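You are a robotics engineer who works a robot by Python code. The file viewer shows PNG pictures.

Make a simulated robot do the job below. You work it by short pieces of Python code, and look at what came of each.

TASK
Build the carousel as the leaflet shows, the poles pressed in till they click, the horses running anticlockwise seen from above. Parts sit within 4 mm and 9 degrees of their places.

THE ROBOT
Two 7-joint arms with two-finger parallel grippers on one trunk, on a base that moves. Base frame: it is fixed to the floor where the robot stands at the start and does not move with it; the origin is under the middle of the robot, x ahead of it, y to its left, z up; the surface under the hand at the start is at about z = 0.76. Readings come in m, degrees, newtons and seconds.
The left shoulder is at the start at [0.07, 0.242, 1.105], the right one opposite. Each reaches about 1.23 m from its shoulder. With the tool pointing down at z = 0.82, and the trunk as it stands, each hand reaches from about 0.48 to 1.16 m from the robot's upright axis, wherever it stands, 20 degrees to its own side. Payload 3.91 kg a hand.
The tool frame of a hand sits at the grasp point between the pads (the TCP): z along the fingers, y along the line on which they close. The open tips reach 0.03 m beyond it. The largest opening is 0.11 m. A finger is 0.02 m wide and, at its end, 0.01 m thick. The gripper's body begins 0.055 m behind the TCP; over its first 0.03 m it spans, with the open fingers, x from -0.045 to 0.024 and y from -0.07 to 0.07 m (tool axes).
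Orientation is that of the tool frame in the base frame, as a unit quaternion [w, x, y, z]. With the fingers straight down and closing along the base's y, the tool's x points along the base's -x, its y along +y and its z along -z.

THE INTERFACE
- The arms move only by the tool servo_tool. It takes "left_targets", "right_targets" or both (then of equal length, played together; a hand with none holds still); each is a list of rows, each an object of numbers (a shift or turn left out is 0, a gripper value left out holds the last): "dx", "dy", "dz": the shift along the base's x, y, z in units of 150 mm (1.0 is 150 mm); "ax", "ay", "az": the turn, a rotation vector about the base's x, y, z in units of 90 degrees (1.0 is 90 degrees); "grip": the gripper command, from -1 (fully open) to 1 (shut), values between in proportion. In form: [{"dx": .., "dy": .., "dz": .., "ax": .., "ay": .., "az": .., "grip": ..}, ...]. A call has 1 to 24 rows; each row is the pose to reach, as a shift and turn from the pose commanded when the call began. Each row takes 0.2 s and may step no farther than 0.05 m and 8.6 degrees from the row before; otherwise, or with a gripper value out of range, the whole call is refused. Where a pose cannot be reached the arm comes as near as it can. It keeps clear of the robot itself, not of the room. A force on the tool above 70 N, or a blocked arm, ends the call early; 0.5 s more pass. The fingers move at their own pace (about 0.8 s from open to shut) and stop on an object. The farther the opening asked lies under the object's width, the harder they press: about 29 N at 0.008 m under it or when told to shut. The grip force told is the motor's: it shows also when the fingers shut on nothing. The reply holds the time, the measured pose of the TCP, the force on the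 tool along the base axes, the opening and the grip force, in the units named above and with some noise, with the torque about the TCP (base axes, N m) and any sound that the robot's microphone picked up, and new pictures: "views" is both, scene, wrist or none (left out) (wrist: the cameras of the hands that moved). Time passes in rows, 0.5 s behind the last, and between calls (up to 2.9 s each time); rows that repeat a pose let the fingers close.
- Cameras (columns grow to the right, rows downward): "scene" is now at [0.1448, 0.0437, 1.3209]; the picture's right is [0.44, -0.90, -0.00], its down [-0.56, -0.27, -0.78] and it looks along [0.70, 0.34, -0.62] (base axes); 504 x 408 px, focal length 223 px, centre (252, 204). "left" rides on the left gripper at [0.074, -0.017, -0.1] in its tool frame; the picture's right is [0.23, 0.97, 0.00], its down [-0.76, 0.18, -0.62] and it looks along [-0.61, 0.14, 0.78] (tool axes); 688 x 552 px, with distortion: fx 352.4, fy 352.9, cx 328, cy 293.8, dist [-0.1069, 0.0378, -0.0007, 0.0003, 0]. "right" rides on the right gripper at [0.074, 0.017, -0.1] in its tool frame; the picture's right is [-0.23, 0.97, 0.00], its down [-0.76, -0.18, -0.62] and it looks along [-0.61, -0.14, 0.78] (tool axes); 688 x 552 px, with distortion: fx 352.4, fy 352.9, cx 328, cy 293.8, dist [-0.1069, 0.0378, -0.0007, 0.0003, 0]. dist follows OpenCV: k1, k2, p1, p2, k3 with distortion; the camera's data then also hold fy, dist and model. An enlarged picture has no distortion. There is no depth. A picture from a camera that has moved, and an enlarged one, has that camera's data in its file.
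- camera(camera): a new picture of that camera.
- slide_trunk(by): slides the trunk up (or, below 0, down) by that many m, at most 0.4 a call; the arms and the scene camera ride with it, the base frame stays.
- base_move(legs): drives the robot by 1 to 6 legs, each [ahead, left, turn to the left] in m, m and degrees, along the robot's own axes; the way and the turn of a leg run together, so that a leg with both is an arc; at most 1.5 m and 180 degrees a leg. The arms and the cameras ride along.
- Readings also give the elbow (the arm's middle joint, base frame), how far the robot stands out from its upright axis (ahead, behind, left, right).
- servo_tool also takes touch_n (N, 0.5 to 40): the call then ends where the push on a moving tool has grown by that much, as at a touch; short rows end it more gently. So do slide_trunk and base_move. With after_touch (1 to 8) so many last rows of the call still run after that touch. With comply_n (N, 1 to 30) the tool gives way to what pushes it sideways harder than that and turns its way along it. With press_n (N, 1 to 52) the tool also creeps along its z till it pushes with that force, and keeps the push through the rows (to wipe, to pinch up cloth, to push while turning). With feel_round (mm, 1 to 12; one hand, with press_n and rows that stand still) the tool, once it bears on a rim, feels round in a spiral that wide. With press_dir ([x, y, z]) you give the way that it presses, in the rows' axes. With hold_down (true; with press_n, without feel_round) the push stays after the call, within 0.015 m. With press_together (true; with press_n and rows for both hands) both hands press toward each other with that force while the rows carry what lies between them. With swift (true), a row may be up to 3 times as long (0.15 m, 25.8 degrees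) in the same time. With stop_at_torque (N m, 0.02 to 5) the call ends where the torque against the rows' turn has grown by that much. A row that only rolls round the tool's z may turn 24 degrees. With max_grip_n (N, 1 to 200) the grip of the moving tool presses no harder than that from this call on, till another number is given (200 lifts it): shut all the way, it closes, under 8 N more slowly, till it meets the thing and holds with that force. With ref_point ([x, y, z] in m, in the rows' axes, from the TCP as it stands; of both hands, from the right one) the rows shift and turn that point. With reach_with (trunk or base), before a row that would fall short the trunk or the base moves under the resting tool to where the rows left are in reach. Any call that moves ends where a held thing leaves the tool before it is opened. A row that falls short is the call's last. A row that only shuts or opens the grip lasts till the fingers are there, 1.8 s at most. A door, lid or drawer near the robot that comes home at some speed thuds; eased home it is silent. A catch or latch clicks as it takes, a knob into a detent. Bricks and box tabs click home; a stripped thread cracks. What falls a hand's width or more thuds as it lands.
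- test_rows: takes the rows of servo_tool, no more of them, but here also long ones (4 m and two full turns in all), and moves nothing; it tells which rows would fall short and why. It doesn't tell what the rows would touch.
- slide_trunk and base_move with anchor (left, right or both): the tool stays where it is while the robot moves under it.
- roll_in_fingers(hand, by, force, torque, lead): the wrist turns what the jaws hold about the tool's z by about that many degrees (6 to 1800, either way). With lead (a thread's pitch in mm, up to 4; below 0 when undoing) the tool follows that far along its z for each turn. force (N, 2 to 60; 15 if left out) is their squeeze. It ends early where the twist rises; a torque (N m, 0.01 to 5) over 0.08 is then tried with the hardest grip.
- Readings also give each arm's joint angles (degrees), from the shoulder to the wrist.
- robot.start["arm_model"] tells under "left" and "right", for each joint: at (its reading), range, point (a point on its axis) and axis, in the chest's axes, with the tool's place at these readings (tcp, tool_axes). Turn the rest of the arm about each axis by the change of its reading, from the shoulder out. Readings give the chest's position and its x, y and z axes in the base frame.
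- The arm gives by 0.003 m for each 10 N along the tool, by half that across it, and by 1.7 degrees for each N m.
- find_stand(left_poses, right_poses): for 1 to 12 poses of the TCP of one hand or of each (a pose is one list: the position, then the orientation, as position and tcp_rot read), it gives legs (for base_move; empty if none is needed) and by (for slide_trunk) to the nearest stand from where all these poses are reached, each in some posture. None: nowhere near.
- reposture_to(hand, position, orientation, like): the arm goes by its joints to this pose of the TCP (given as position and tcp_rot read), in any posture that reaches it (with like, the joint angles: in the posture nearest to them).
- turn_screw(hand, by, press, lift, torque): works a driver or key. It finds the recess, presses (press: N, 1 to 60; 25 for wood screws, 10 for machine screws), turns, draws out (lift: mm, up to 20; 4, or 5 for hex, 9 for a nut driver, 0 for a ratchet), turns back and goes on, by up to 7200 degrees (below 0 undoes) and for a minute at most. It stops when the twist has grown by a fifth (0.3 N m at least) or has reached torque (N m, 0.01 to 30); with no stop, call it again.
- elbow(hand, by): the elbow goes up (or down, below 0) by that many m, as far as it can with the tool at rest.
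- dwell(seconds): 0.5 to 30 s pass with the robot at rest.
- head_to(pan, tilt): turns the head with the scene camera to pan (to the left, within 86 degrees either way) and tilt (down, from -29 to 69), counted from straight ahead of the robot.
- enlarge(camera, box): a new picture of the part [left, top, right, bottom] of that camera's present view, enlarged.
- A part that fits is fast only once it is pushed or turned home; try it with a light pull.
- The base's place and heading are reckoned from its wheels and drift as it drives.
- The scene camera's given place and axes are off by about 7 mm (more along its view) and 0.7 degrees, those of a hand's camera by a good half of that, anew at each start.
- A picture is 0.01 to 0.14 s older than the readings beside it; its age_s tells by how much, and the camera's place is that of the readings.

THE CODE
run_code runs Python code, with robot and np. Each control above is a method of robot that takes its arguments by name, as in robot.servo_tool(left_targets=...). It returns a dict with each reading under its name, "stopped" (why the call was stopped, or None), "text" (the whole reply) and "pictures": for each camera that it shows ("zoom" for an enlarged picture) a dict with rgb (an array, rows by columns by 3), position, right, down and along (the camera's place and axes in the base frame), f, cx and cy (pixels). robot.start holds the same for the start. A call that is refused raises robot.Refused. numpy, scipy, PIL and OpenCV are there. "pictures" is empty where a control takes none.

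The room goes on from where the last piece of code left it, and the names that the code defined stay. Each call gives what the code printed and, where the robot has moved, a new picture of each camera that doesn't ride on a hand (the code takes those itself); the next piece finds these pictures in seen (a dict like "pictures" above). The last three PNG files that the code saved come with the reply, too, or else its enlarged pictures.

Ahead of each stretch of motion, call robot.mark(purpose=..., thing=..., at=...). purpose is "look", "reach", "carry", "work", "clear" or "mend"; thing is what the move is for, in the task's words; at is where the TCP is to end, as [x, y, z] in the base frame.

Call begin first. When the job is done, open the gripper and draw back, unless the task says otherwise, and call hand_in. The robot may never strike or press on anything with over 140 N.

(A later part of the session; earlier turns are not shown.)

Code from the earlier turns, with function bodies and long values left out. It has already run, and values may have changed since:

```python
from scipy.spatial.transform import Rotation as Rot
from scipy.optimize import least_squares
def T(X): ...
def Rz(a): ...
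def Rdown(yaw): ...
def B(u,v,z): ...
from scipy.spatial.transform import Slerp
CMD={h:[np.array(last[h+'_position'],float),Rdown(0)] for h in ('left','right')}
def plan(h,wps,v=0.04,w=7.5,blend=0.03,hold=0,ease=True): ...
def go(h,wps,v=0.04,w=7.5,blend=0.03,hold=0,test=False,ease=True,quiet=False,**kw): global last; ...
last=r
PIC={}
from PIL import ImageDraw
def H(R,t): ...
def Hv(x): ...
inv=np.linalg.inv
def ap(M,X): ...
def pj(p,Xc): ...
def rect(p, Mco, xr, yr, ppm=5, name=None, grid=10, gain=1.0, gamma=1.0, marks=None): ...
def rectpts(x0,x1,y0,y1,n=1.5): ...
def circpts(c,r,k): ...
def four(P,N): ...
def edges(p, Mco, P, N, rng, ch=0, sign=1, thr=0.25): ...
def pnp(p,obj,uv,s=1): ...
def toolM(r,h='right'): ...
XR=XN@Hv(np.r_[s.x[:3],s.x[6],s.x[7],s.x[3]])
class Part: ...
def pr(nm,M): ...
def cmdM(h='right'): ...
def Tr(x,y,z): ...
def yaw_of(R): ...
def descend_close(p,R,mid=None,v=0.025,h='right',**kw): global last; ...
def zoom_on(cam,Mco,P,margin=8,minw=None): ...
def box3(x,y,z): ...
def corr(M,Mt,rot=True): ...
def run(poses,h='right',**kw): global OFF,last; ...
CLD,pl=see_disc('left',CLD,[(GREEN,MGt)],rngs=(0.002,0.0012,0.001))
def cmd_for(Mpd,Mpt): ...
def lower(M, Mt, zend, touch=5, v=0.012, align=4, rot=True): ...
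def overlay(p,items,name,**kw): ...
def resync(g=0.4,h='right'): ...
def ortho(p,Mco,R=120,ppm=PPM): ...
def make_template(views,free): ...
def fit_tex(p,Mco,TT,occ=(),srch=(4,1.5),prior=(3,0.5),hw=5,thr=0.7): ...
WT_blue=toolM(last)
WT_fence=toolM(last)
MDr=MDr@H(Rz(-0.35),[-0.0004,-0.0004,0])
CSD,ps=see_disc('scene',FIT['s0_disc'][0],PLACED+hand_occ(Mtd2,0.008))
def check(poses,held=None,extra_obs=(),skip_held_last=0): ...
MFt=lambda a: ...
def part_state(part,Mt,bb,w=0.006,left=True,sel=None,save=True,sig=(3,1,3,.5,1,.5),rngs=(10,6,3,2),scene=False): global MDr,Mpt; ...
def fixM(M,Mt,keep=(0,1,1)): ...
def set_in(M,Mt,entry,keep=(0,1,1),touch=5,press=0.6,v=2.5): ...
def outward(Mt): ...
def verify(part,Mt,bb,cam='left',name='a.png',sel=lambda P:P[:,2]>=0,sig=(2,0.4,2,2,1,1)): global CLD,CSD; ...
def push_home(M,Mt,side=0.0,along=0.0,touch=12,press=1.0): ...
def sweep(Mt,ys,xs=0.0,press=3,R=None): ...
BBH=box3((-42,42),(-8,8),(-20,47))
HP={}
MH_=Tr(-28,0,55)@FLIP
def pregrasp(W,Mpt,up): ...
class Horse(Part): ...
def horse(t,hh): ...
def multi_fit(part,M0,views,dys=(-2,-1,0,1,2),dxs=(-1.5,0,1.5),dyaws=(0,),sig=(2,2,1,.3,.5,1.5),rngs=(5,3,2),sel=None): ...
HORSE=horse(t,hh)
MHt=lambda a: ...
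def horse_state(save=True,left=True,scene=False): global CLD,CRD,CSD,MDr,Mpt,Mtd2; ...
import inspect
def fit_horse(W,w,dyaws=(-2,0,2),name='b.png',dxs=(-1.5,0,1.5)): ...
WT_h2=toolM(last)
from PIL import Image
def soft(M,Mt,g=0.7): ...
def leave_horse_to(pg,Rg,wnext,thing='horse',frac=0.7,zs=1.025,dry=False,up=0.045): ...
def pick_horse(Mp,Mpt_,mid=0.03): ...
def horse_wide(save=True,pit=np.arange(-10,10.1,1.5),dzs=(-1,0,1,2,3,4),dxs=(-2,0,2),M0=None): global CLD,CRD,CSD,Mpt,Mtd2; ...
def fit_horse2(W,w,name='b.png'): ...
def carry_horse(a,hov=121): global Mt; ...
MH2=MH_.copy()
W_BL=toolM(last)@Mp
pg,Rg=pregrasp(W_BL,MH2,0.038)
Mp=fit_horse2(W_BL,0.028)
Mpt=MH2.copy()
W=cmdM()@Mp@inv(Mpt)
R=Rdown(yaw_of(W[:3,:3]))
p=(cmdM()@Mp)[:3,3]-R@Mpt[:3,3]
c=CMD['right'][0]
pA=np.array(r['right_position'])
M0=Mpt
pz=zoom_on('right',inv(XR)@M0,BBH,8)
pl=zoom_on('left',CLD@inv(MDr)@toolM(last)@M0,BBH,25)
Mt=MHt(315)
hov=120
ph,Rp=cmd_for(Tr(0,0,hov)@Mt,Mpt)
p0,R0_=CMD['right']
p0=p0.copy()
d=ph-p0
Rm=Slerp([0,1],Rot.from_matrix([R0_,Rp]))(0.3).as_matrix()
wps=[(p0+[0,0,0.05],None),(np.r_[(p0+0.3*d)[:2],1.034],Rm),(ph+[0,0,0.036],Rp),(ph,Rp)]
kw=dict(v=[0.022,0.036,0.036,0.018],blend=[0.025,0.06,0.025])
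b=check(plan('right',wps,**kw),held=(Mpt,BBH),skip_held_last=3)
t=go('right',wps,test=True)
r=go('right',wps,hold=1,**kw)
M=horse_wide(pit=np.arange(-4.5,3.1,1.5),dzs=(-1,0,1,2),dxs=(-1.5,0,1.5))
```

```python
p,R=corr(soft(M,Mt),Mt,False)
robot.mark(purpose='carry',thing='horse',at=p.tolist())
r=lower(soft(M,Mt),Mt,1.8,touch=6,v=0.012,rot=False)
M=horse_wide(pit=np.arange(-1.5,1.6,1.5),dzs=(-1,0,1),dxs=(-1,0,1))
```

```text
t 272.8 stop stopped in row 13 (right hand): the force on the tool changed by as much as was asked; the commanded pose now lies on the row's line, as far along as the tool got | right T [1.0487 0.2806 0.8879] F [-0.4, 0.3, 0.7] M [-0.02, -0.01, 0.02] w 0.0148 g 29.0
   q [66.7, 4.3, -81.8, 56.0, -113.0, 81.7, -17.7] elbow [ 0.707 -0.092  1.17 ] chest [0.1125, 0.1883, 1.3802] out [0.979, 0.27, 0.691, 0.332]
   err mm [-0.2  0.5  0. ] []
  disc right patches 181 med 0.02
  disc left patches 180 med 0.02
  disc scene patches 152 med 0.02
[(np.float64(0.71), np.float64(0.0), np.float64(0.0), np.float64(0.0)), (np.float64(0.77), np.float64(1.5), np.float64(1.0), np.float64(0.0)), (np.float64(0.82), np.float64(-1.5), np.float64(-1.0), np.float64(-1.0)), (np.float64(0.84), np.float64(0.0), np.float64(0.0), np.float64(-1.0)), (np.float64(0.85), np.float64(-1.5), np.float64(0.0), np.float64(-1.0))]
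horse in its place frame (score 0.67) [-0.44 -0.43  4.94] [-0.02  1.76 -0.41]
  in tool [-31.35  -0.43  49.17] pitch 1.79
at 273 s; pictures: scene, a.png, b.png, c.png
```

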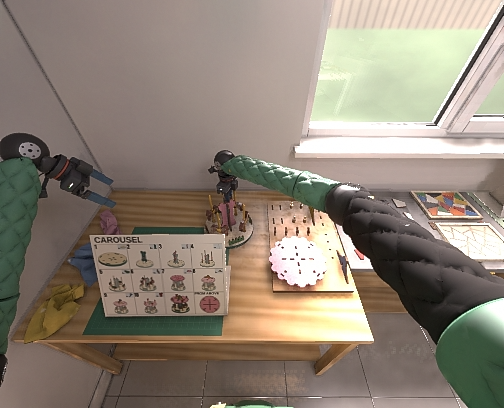

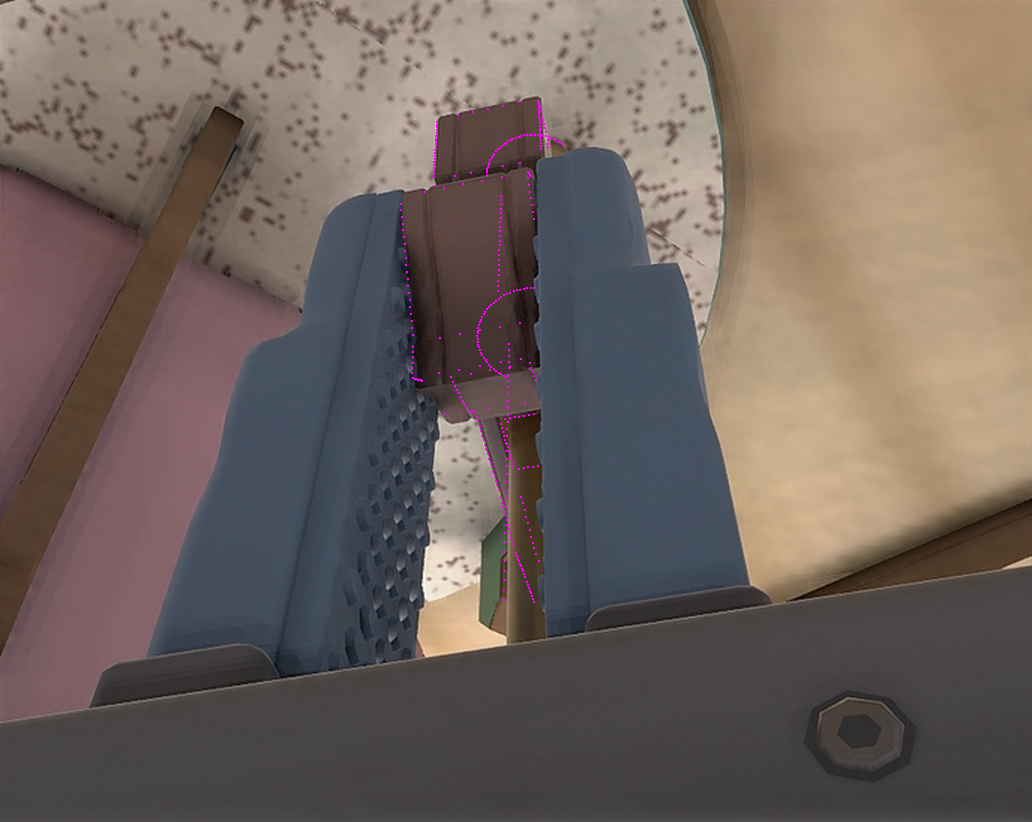

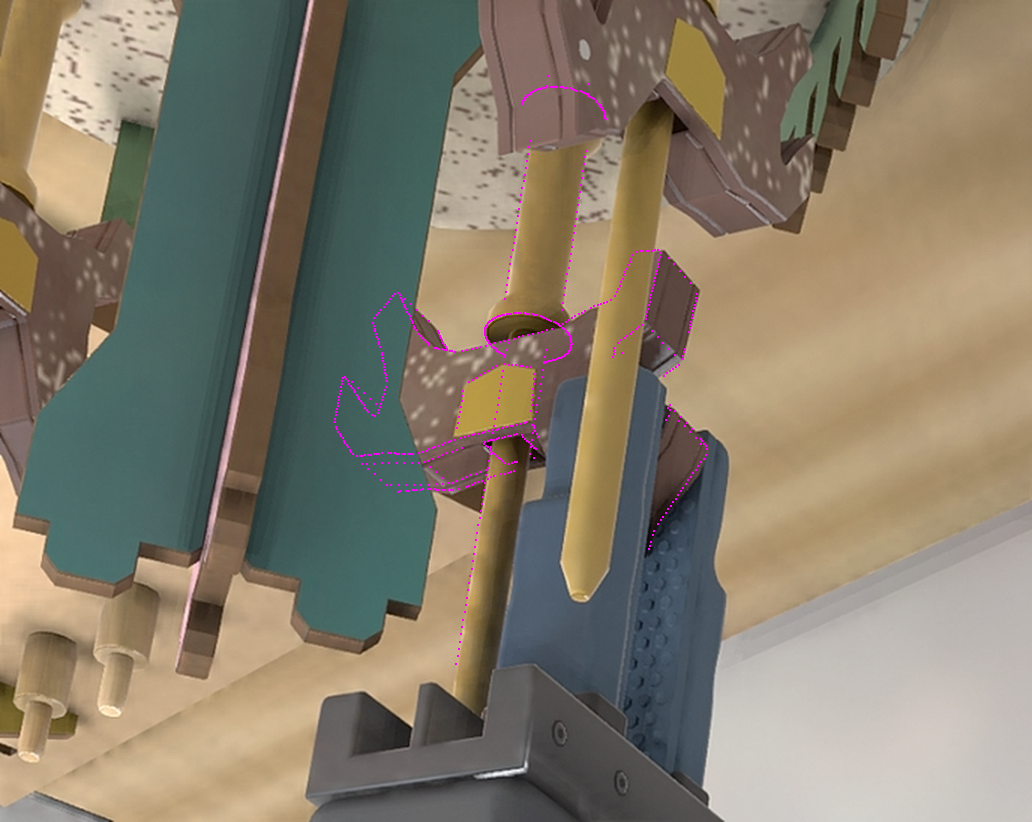

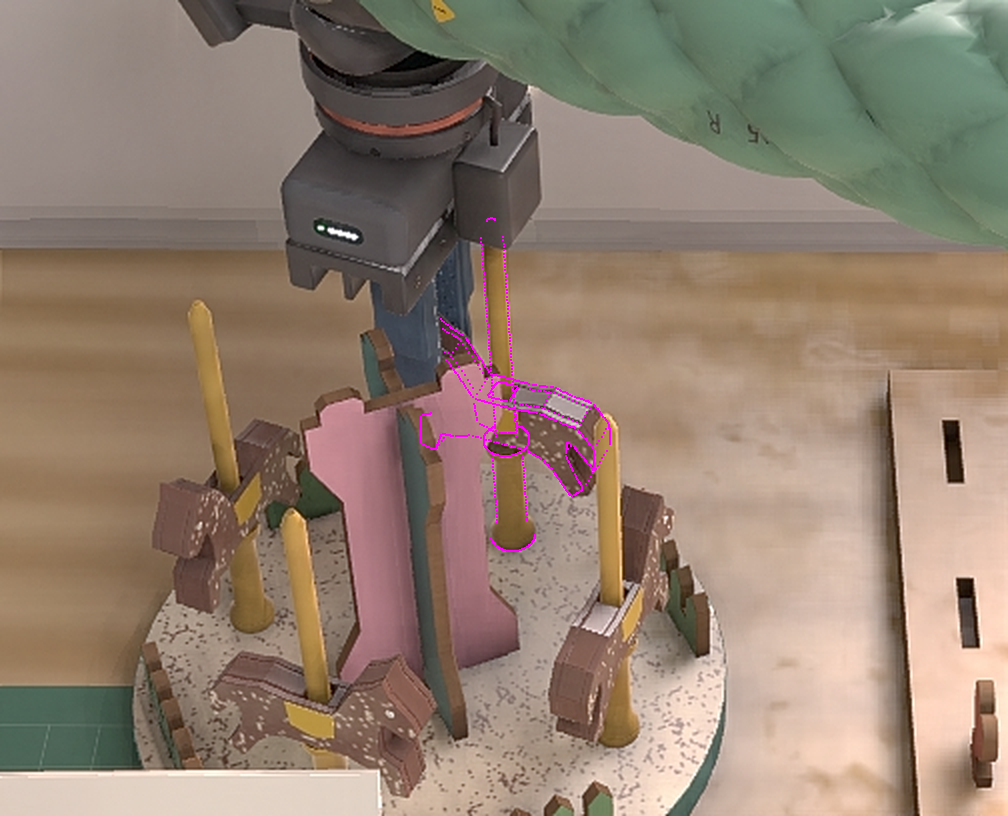

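```python
pz=robot.enlarge(camera='scene',box=[258,228,342,296])['pictures']['zoom']; PIC['roof_s']=pz
Image.fromarray(pz['rgb']).resize((1260,1020),Image.LANCZOS).save('a.png')
pz2=robot.enlarge(camera='scene',box=[160,262,232,320])['pictures']['zoom']
Image.fromarray(pz2['rgb']).resize((1260,1020),Image.LANCZOS).save('b.png')
pz3=robot.enlarge(camera='scene',box=[96,262,168,320])['pictures']['zoom']
Image.fromarray(pz3['rgb']).resize((1260,1020),Image.LANCZOS).save('c.png')
print(pz['rgb'].shape,pz['f'],pz['cx'],pz['cy'], list(PIC))
```

```text
(408, 504, 3) 1336.8 -36.0 -144.0 ['r0_disc', 'r0_tray', 'r0_roof', 'l0_disc', 'l0_tray', 's0_disc', 's0_roof', 's0_tray', 's0_blue', 'ZL2', 'ZL', 'f0_a', 'f0_b', 's0_grip', 'g1', 'f1', 'l1_tray', 'r1_tray', 'l1_disc', 'g2', 'l2', 'r2_poles', 'm_r', 'm_l', 'm_s', 'p1_r', 'p1_s', 'p1_l', 'blue_r', 'fence_r', 'grip_l', 'horse_r', 'horses2', 'horses3', 'horses4', 'yel_r1', 'roof_s']
at 273 s; pictures: a.png, b.png, c.png
```

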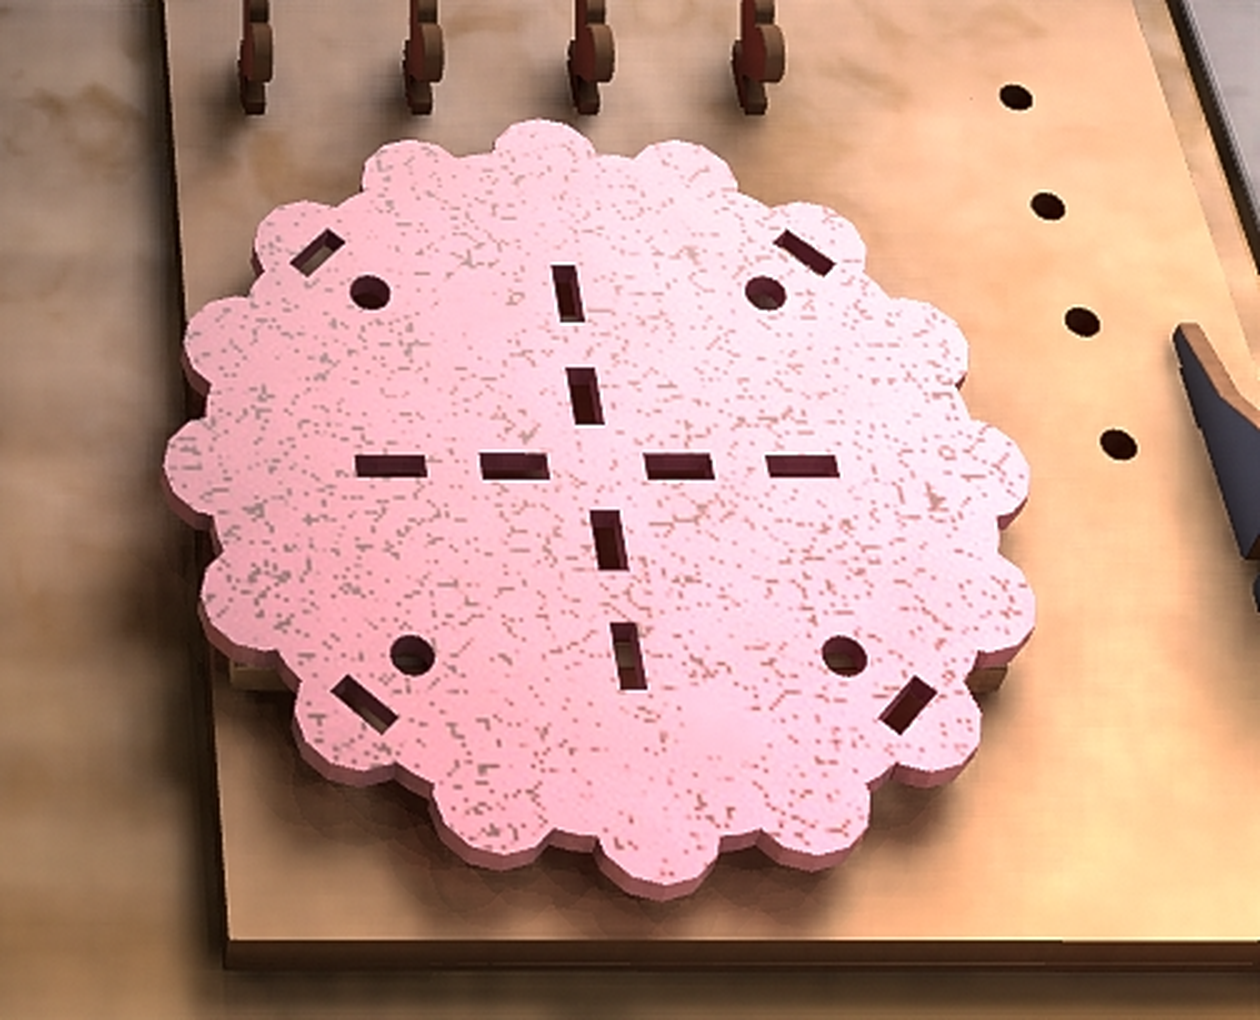

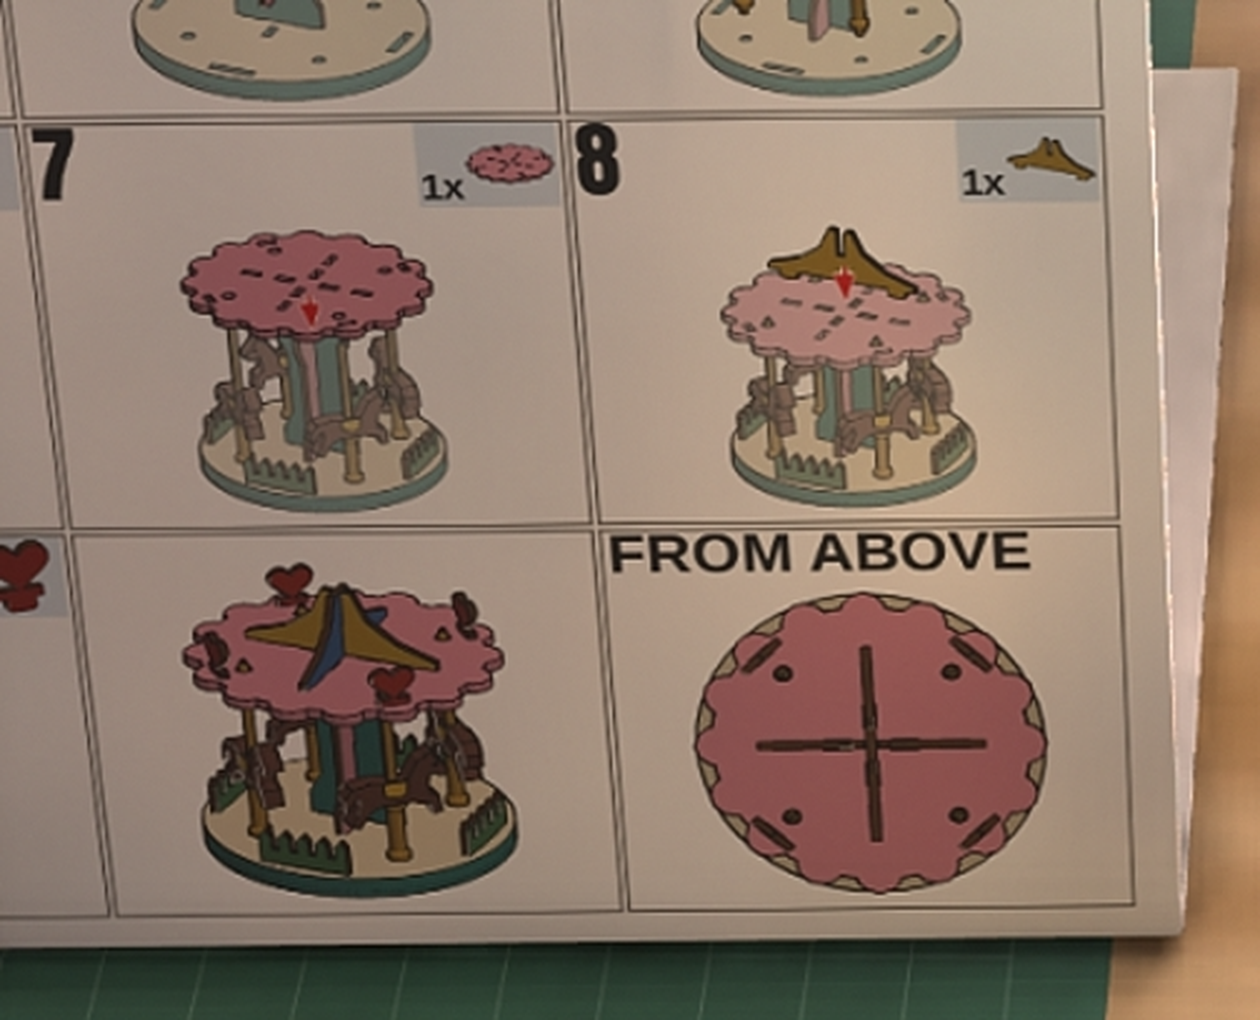

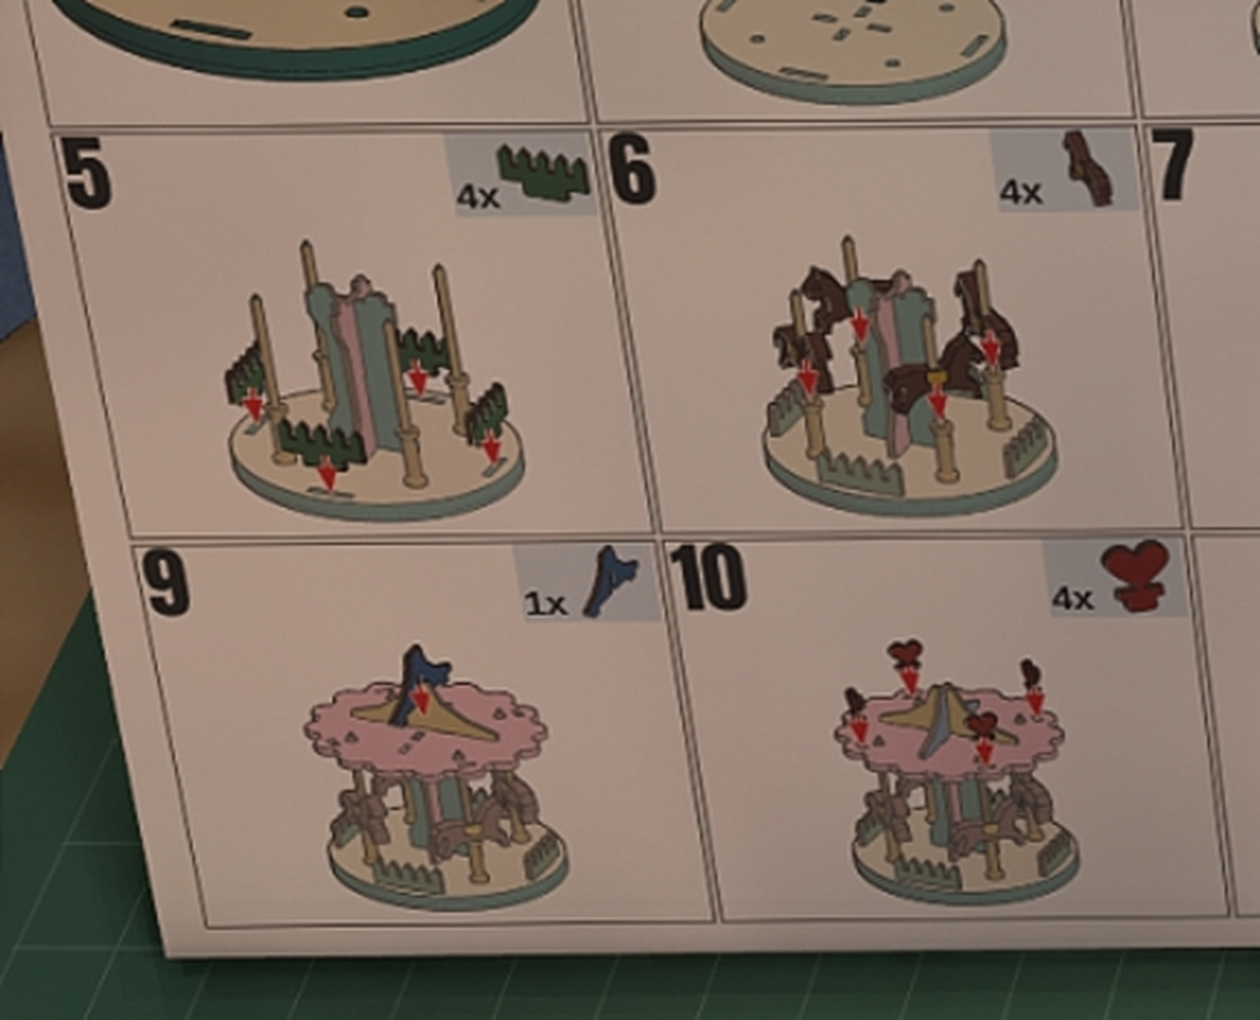

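```python
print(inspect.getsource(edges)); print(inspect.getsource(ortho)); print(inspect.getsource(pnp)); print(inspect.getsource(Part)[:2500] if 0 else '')
ps=PIC['roof_s']
pts={(55.15,55.15):(370,292),(55.15,-55.15):(765,293),(-55.15,55.15):(412,655),(-55.15,-55.15):(844,655)}
P=np.array([[k[0],k[1],0] for k in pts])/1000; uv=np.array(list(pts.values()))/2.5-0.3
M0=CSD@inv(MDr)@H(Rz(12),B(0.765,-0.012,0.807))
f=lambda x:np.r_[(pj(ps,ap(M0@Hv(x),P))-uv).ravel(),x[3:5]*1000]
s=least_squares(f,np.zeros(6),x_scale=[1e-3]*3+[1e-2]*3); CRs=M0@Hv(s.x); print(s.fun.round(2))
W=MDr@inv(CSD)@CRs; print(T(W[:3,3]),np.degrees(np.arctan2(W[1,0],W[0,0]))-12)
rect(ps,CRs@H(Rz(-90),[0,0,0]),(-130,130),(-140,130),ppm=4.5,name='a.png')
```

```text
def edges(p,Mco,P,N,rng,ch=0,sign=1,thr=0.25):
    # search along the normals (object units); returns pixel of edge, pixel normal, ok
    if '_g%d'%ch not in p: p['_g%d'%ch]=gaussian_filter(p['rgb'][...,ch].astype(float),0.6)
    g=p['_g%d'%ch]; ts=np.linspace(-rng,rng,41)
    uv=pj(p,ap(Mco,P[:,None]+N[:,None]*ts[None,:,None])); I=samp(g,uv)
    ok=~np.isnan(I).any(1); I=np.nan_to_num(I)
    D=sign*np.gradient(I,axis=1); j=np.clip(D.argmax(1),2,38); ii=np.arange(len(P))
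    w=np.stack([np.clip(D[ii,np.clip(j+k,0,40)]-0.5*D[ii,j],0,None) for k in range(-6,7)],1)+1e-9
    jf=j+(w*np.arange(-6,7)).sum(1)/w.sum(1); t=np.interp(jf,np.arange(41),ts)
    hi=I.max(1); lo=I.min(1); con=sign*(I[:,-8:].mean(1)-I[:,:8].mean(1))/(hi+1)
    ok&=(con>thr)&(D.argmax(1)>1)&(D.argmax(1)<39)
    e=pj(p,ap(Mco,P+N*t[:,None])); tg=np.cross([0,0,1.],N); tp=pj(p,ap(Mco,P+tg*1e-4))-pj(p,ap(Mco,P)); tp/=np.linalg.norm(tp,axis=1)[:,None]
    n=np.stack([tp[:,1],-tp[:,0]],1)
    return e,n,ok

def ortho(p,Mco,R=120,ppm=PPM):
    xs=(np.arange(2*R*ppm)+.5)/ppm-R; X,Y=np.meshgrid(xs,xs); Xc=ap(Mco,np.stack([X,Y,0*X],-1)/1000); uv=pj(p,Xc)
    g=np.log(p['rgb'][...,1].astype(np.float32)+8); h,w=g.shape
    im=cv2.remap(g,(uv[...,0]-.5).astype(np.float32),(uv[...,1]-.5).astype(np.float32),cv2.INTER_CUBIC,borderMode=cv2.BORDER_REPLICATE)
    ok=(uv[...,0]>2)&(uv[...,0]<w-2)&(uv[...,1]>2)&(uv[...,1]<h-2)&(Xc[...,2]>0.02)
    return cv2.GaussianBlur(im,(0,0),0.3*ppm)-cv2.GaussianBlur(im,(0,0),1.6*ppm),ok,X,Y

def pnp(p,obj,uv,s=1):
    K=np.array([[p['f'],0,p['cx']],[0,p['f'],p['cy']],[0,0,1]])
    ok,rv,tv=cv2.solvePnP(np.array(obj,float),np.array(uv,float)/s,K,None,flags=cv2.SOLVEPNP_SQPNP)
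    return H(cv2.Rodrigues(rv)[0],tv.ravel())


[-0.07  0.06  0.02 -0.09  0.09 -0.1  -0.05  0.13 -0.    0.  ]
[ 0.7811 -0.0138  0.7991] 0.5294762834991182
at 273 s; pictures: a.png
```

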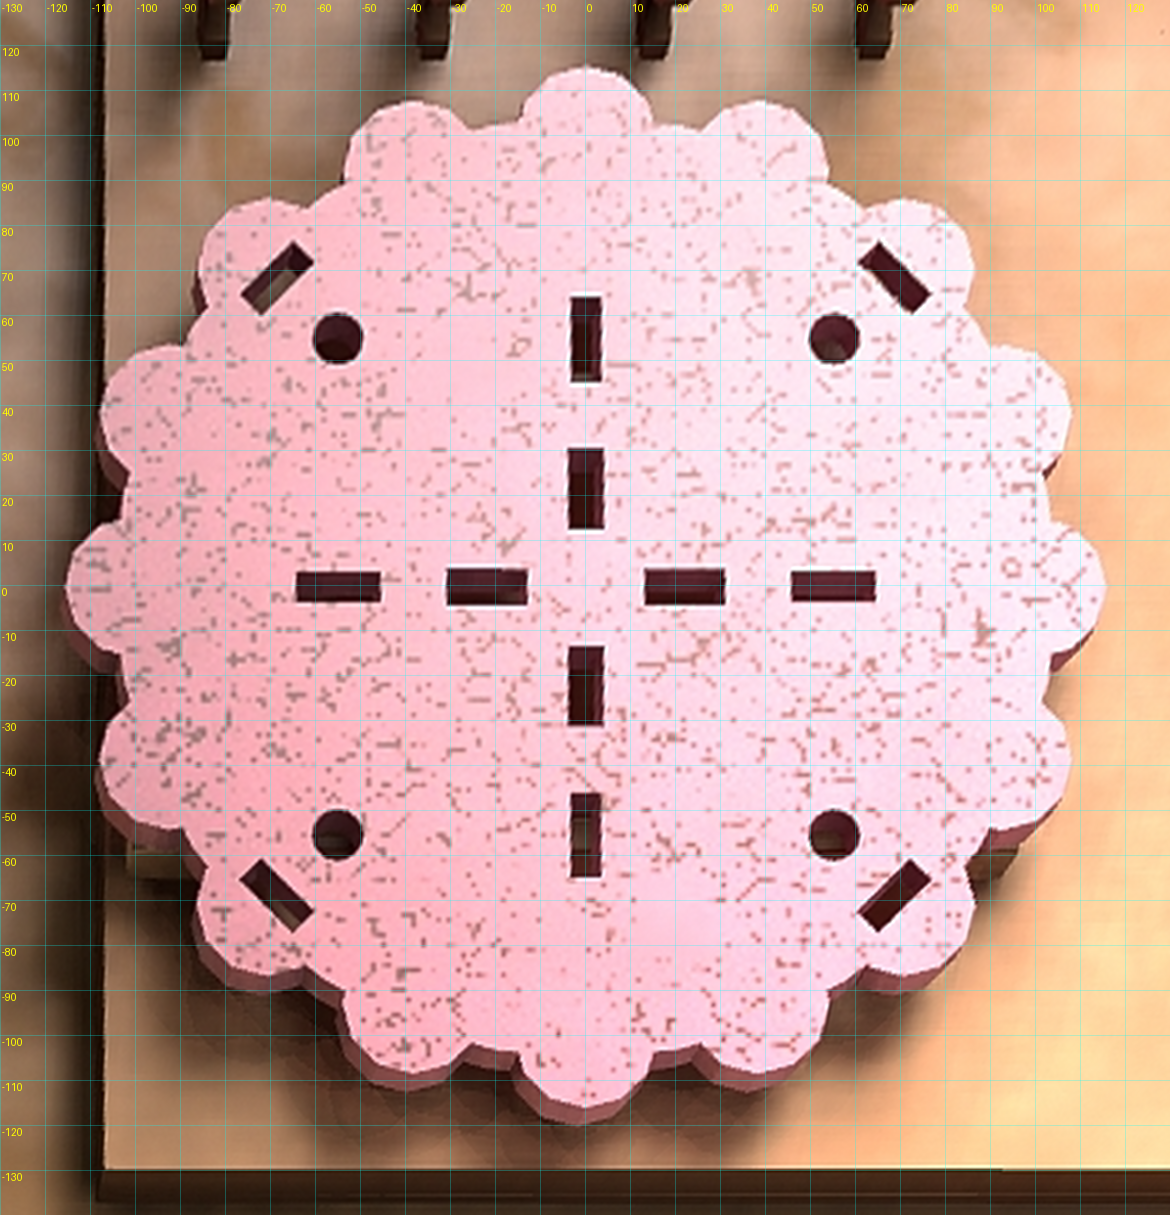

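```python
def roof_model(d):
    rh,i0,i1,iw,o0,o1,ow,hr,hl,hw=d; PP=[];NN=[]
    for P,N in [circpts((55.154,55.154),rh,16),rectpts(i0,i1,-iw,iw,(8,3)),rectpts(o0,o1,-ow,ow,(8,3))]: PP.append(P); NN.append(N)
    P,N=rectpts(hr-hw,hr+hw,-hl,hl,(3,7)); R=Rz(45)[:2,:2]; PP.append(P@R.T); NN.append(N@R.T)
    return four(np.vstack(PP),np.vstack(NN))
dR=np.array([5.5,13,31,4,45.8,64.2,3.4,97,8.3,3.3])
def fit_roof_dims(p,Mco,d,free=True):
    for rng in (0.002,0.0015,0.0012):
        P,N=roof_model(d); e,n,ok=edges(p,Mco,P,N,rng,0,thr=0.25)
        def f(x):
            P,_=roof_model(d+x[6:] if free else d); return np.r_[((pj(p,ap(Mco@Hv(x[:6]),P[ok]))-e[ok])*n[ok]).sum(1),x[3:5]*100,x[6:]*0.01]
        s=least_squares(f,np.zeros(16),loss='soft_l1',f_scale=0.3,x_scale=[1e-3]*3+[1e-2]*3+[1]*10); Mco=Mco@Hv(s.x[:6]); d=d+s.x[6:] if free else d
    print('  n',ok.sum(),'med',np.median(abs(s.fun[:ok.sum()])).round(2)); return Mco,d
def showW(W,t=''): print(t,T(W[:3,3]).round(4),'yaw',(np.degrees(np.arctan2(W[1,0],W[0,0]))-12).round(2),'tilt',np.degrees(W[:2,2]).round(2))
CRs,dR=fit_roof_dims(ps,CRs,dR); print(dR.round(2)); WR=MDr@inv(CSD)@CRs; showW(WR,'scene')
def roof_free(X,Y):
    r=np.hypot(X,Y); ok=r<104
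    ax,ay=np.abs(X),np.abs(Y); a,b=np.maximum(ax,ay),np.minimum(ax,ay)
    ok&=~((b<5)&(((a>12)&(a<32))|((a>45)&(a<66)))); ok&=np.hypot(ax-55.15,ay-55.15)>6.5
    rr=(ax+ay)/2**.5; tt=np.abs(ax-ay)/2**.5; ok&=~((np.abs(rr-97)<4.5)&(tt<9.5)); return ok
vs=[]
for k in range(4):
    q=robot.enlarge(camera='scene',box=[256+k%2,227+k//2,340+k%2,295+k//2])['pictures']['zoom']; Mq,_=fit_roof_dims(q,CRs,dR,False); vs.append((q,Mq)); showW(MDr@inv(CSD)@Mq)
TR=make_template(vs,roof_free); print(len(TR[1]))
for nm,WT in (('horses2',WT_h2),('blue_r',WT_blue),('fence_r',WT_fence)):
    p=PIC[nm]; M0=inv(WT@XR)@WR
    Mq,n,e=fit_tex(p,M0,TR,(),srch=(8,3,1.5),prior=(10,0.3),thr=0.5); print(nm,n,round(e,2)); showW(WT@XR@Mq)
Image.fromarray(np.clip(128+TR[0]*1500,0,255).astype(np.uint8)).save('a.png')
Image.fromarray(PIC['blue_r']['rgb']).save('b.png'); Image.fromarray(PIC['fence_r']['rgb']).save('c.png')
```

```text
n 320 med 0.18
[ 5.66 12.99 30.82  4.04 45.66 64.48  3.38 97.    8.35  3.36]
scene [ 0.7807 -0.014   0.799 ] yaw 0.47 tilt [-0.01  0.14]
  n 320 med 0.19
 [ 0.7809 -0.0141  0.7988] yaw 0.47 tilt [-0.05  0.13]
  n 320 med 0.19
 [ 0.7808 -0.0141  0.799 ] yaw 0.48 tilt [-0.04  0.12]
  n 320 med 0.19
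 [ 0.7808 -0.0141  0.7989] yaw 0.48 tilt [-0.04  0.1 ]
  n 320 med 0.19
 [ 0.7807 -0.014   0.799 ] yaw 0.48 tilt [-0.04  0.11]
546
horses2 87 0.04
 [ 0.7795 -0.0143  0.7992] yaw 0.62 tilt [-0.12 -0.01]
blue_r 0 9
 [ 0.7807 -0.014   0.799 ] yaw 0.47 tilt [-0.01  0.14]
fence_r 0 9
 [ 0.7807 -0.014   0.799 ] yaw 0.47 tilt [-0.01  0.14]
at 273 s; pictures: a.png, b.png, c.png
```

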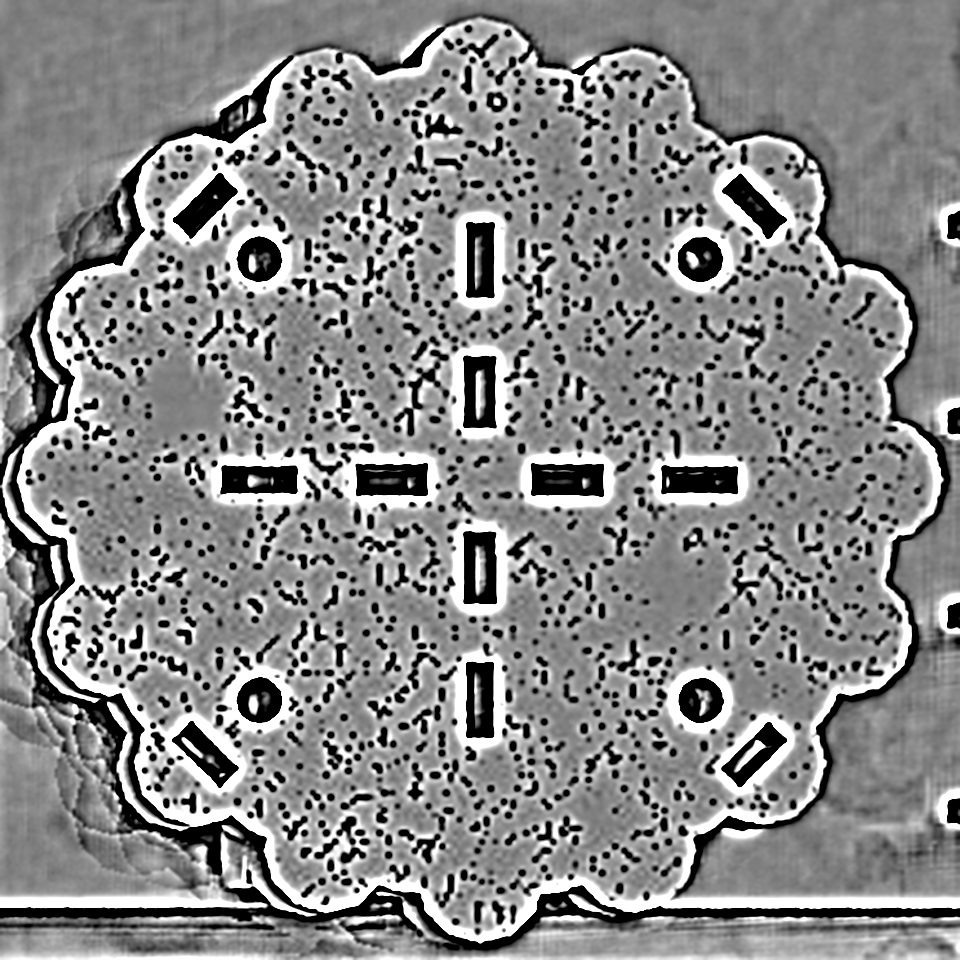

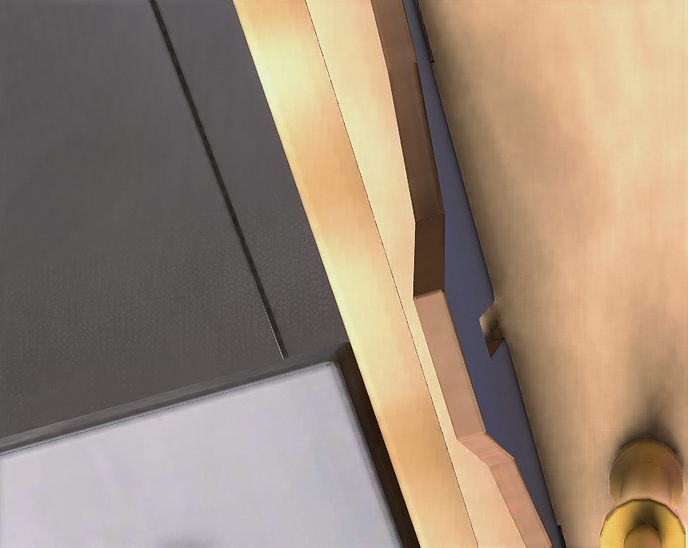

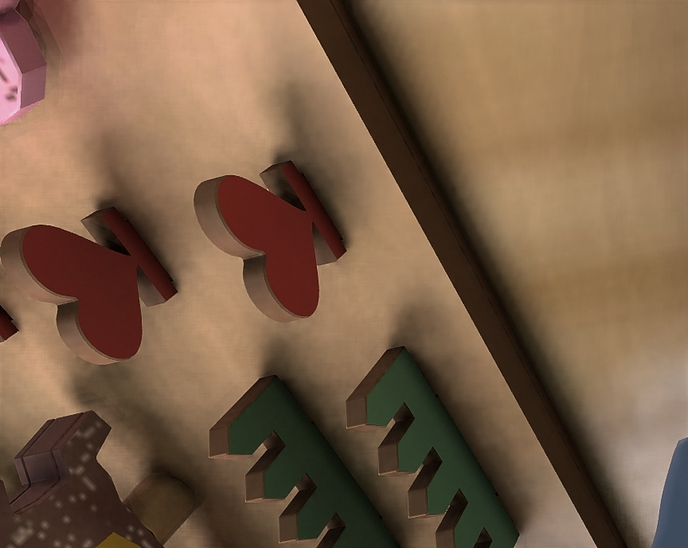

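```python
ph=PIC['horses2']; 
Wc_s=MDr@inv(CSD); Wc_h=WT_h2@XR
def ray(p,Wc,uv):
    from scipy.optimize import fsolve
    xy=fsolve(lambda x:pj(p,np.r_[x,1.0])-uv,[0,0]); d=Wc[:3,:3]@np.r_[xy,1]; return Wc[:3,3],d/np.linalg.norm(d)
def tri2(rs):
    A=sum(np.eye(3)-np.outer(d,d) for o,d in rs); b=sum((np.eye(3)-np.outer(d,d))@o for o,d in rs); X=np.linalg.solve(A,b)
    return X,[np.linalg.norm(np.cross(X-o,d))*1000 for o,d in rs]
Mq,n,e=fit_tex(ph,inv(Wc_h)@WR,TR,(),srch=(4,1.5),prior=(10,0.5),thr=0.5); Wc_h2=WR@inv(Mq)
for a,b in (((1016,97),(656,353.5)),((1047.5,206),(642,422.5))):
    X,e=tri2([ray(ps,Wc_s,np.array(a)/2.5),ray(ph,Wc_h2,np.array(b)/1.5)]); print(T(X).round(4),np.round(e,2))
    X,e=tri2([ray(ps,Wc_s,np.array(a)/2.5),ray(ph,Wc_h,np.array(b)/1.5)]); print('   ',T(X).round(4),np.round(e,2))
print('scene cam',T(Wc_s[:3,3]))
q=robot.enlarge(camera='scene',box=[262,262,304,296])['pictures']['zoom']; PIC['roof_s2']=q
Image.fromarray(q['rgb']).resize((1260,1020),Image.LANCZOS).save('a.png')
pl=robot.camera(camera='left')['pictures']['left']; Image.fromarray(pl['rgb']).resize((1032,828),Image.LANCZOS).save('b.png')
Image.fromarray(PIC['l1_tray']['rgb']).resize((1032,828),Image.LANCZOS).save('c.png')
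```

```text
code119:6: RuntimeWarning: The iteration is not making good progress, as measured by the 
 improvement from the last ten iterations.
  xy=fsolve(lambda x:pj(p,np.r_[x,1.0])-uv,[0,0]); d=Wc[:3,:3]@np.r_[xy,1]; return Wc[:3,3],d/np.linalg.norm(d)
[ 0.9221 -0.1628  0.7784] [0.05 0.05]
    [ 0.9215 -0.1625  0.7791] [0.04 0.04]
[ 0.8822 -0.1632  0.7782] [0.2 0.2]
    [ 0.8818 -0.163   0.7789] [0.21 0.21]
scene cam [0.2966 0.1673 1.5814]
at 273 s; pictures: a.png, b.png, c.png
```

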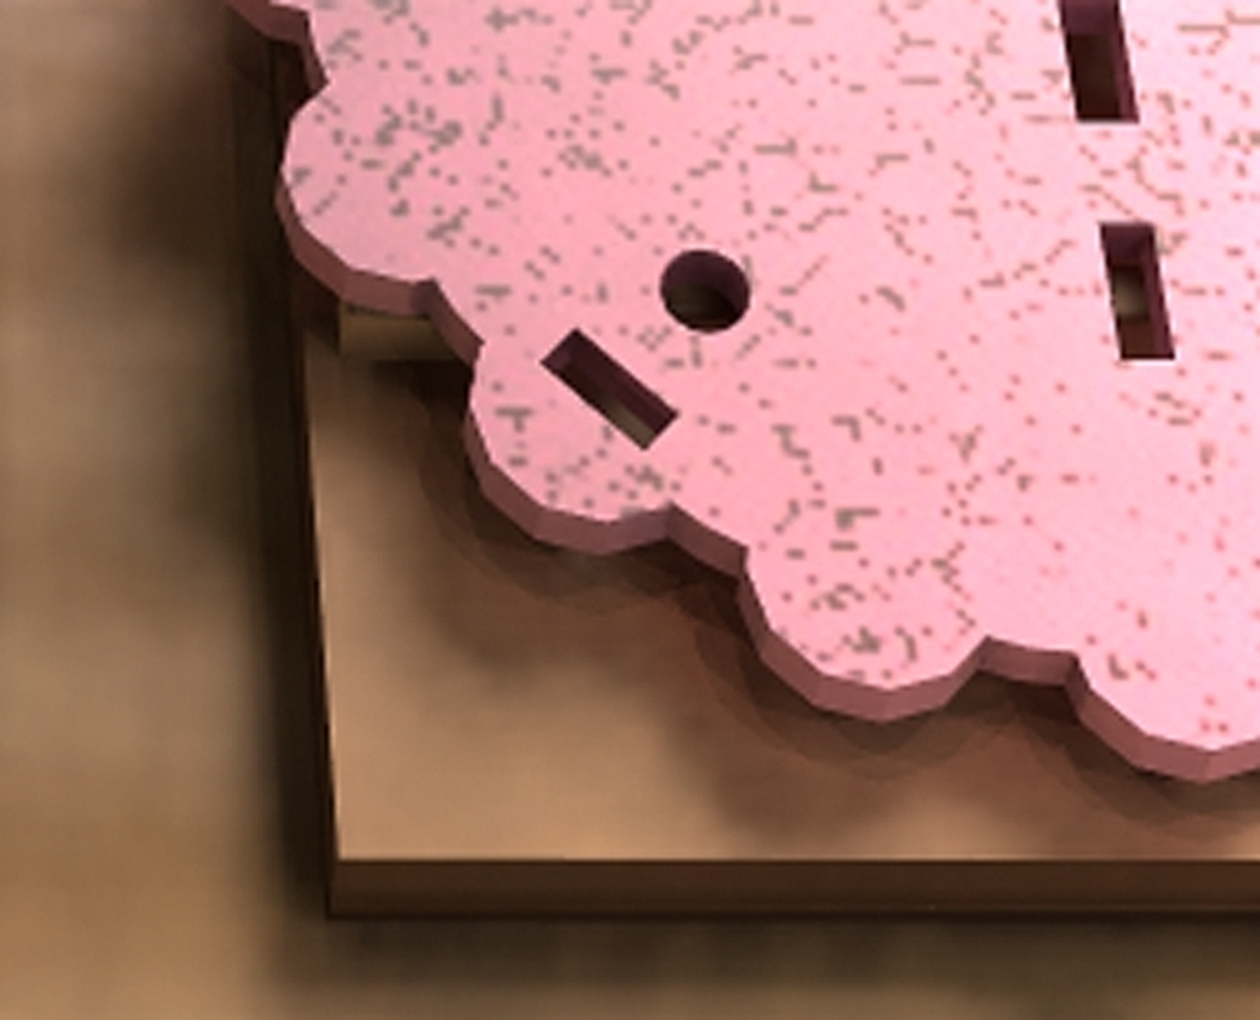

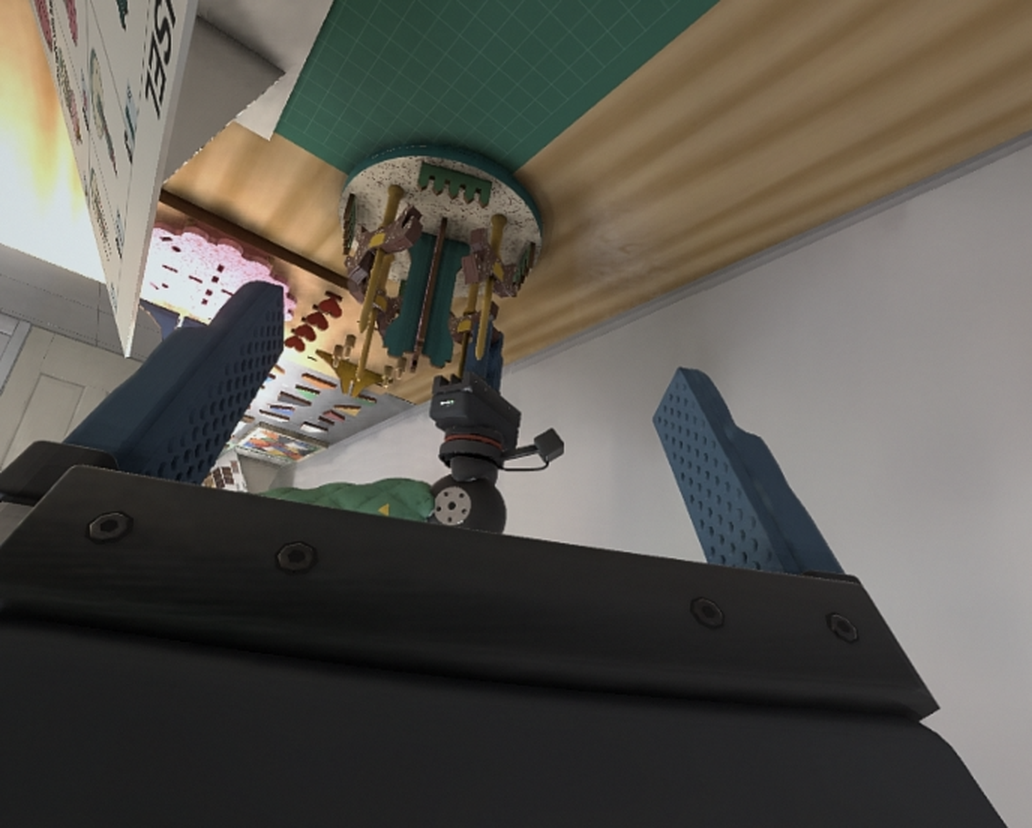

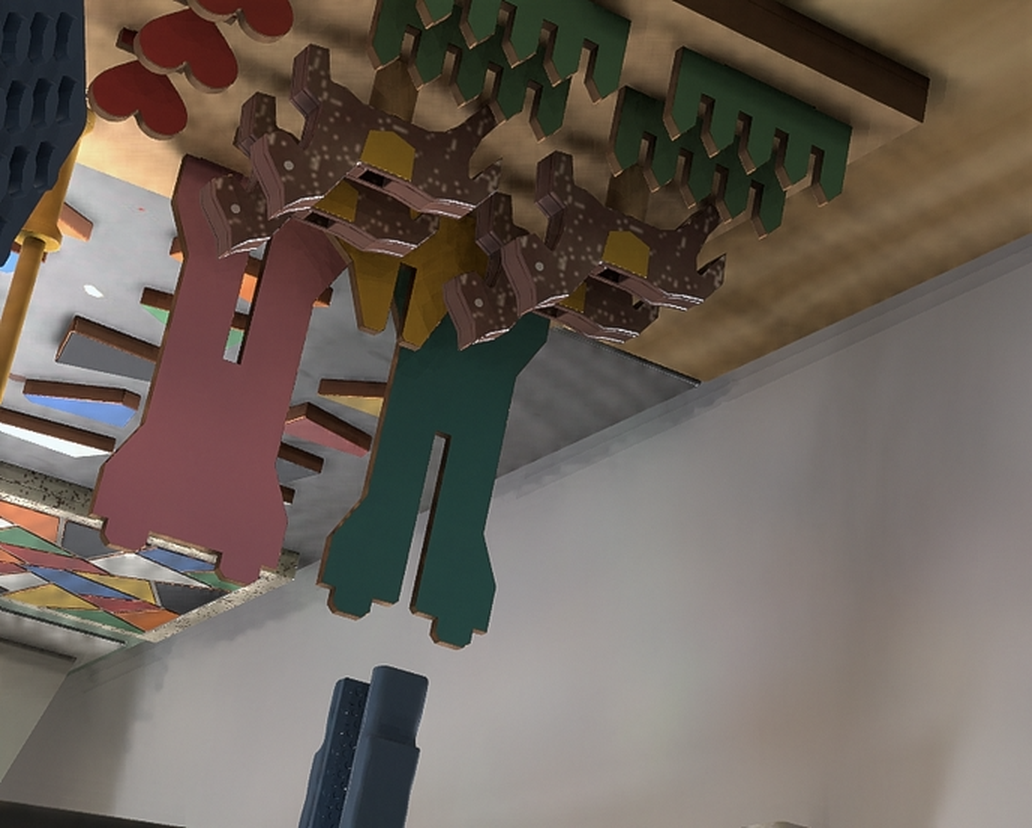

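```python
th=np.arange(0,360,1.0); 
def roof_outline():
    pts=[]
    for k in range(16):
        c=100*np.array([np.cos(np.radians(22.5*k)),np.sin(np.radians(22.5*k))])
        for a in (-79,-60,-30,0,30,60,79): pts.append(c+15.3*np.array([np.cos(np.radians(22.5*k+a)),np.sin(np.radians(22.5*k+a))]))
    return np.array(pts)
RO=roof_outline()
ql=robot.enlarge(camera='left',box=[95,115,215,211])['pictures']['zoom']
Ml=CLD@inv(MDr)@WR; Ml,n,e=fit_tex(ql,Ml,TR,(),srch=(6,3,1.5),prior=(5,0.3),thr=0.45); print(n,e); showW(MDr@inv(CLD)@Ml)
def draw(p,M,lines,name,scale=2,cols=None):
    I=Image.fromarray(p['rgb']).resize((int(p['rgb'].shape[1]*scale),int(p['rgb'].shape[0]*scale)),Image.LANCZOS); d=ImageDraw.Draw(I)
    for i,L in enumerate(lines):
        X=ap(M,np.array(L)/1000); uv=pj(p,X)*scale
        for (a,b),z in zip(uv,X[:,2]):
            if z>0.01: d.ellipse([a-1,b-1,a+1,b+1],fill=(cols or [(0,255,255),(255,255,0),(0,255,0),(255,255,255)])[i%4])
    I.save(name)
draw(ql,Ml,[np.c_[RO,0*RO[:,0]],np.c_[RO,0*RO[:,0]-9]],'a.png',2)
# side face of the left bump, rectified
Ms=Ml@H(np.array([[-1,0,0],[0,0,1],[0,1,0]],float),[0,0.1,0])
rect(ql,Ms,(-90,90),(-45,15),ppm=7,name='b.png',gain=1.6,gamma=0.8)
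q=PIC['roof_s2']; draw(q,CRs,[np.c_[RO,0*RO[:,0]],np.c_[RO,0*RO[:,0]-9]],'c.png',2.5)
for uv in ((340,858),(1200,858)):
    o,d=ray(q,Wc_s,np.array(uv)/2.5); X=o+d*(0.7782-o[2])/d[2]; print('tray front',T(X).round(4),(ap(inv(WR),X[None])*1000).round(1))
o,d=ray(q,Wc_s,np.array((341,358))/2.5); X=o+d*(0.7782-o[2])/d[2]; print('rail foot',T(X).round(4),(ap(inv(WR),X[None])*1000).round(1))
```

```text
340 0.024180782725226793
 [ 0.7808 -0.0146  0.7987] yaw 0.54 tilt [-0.06  0.02]
tray front [0.66   0.0896 0.7782] [[-119.9  104.6  -20.6]]
tray front [ 0.6611 -0.0162  0.7782] [[-119.7   -1.1  -20.9]]
rail foot [0.7265 0.0855 0.7782] [[-53.4 100.  -20.6]]
at 273 s; pictures: a.png, b.png, c.png
```

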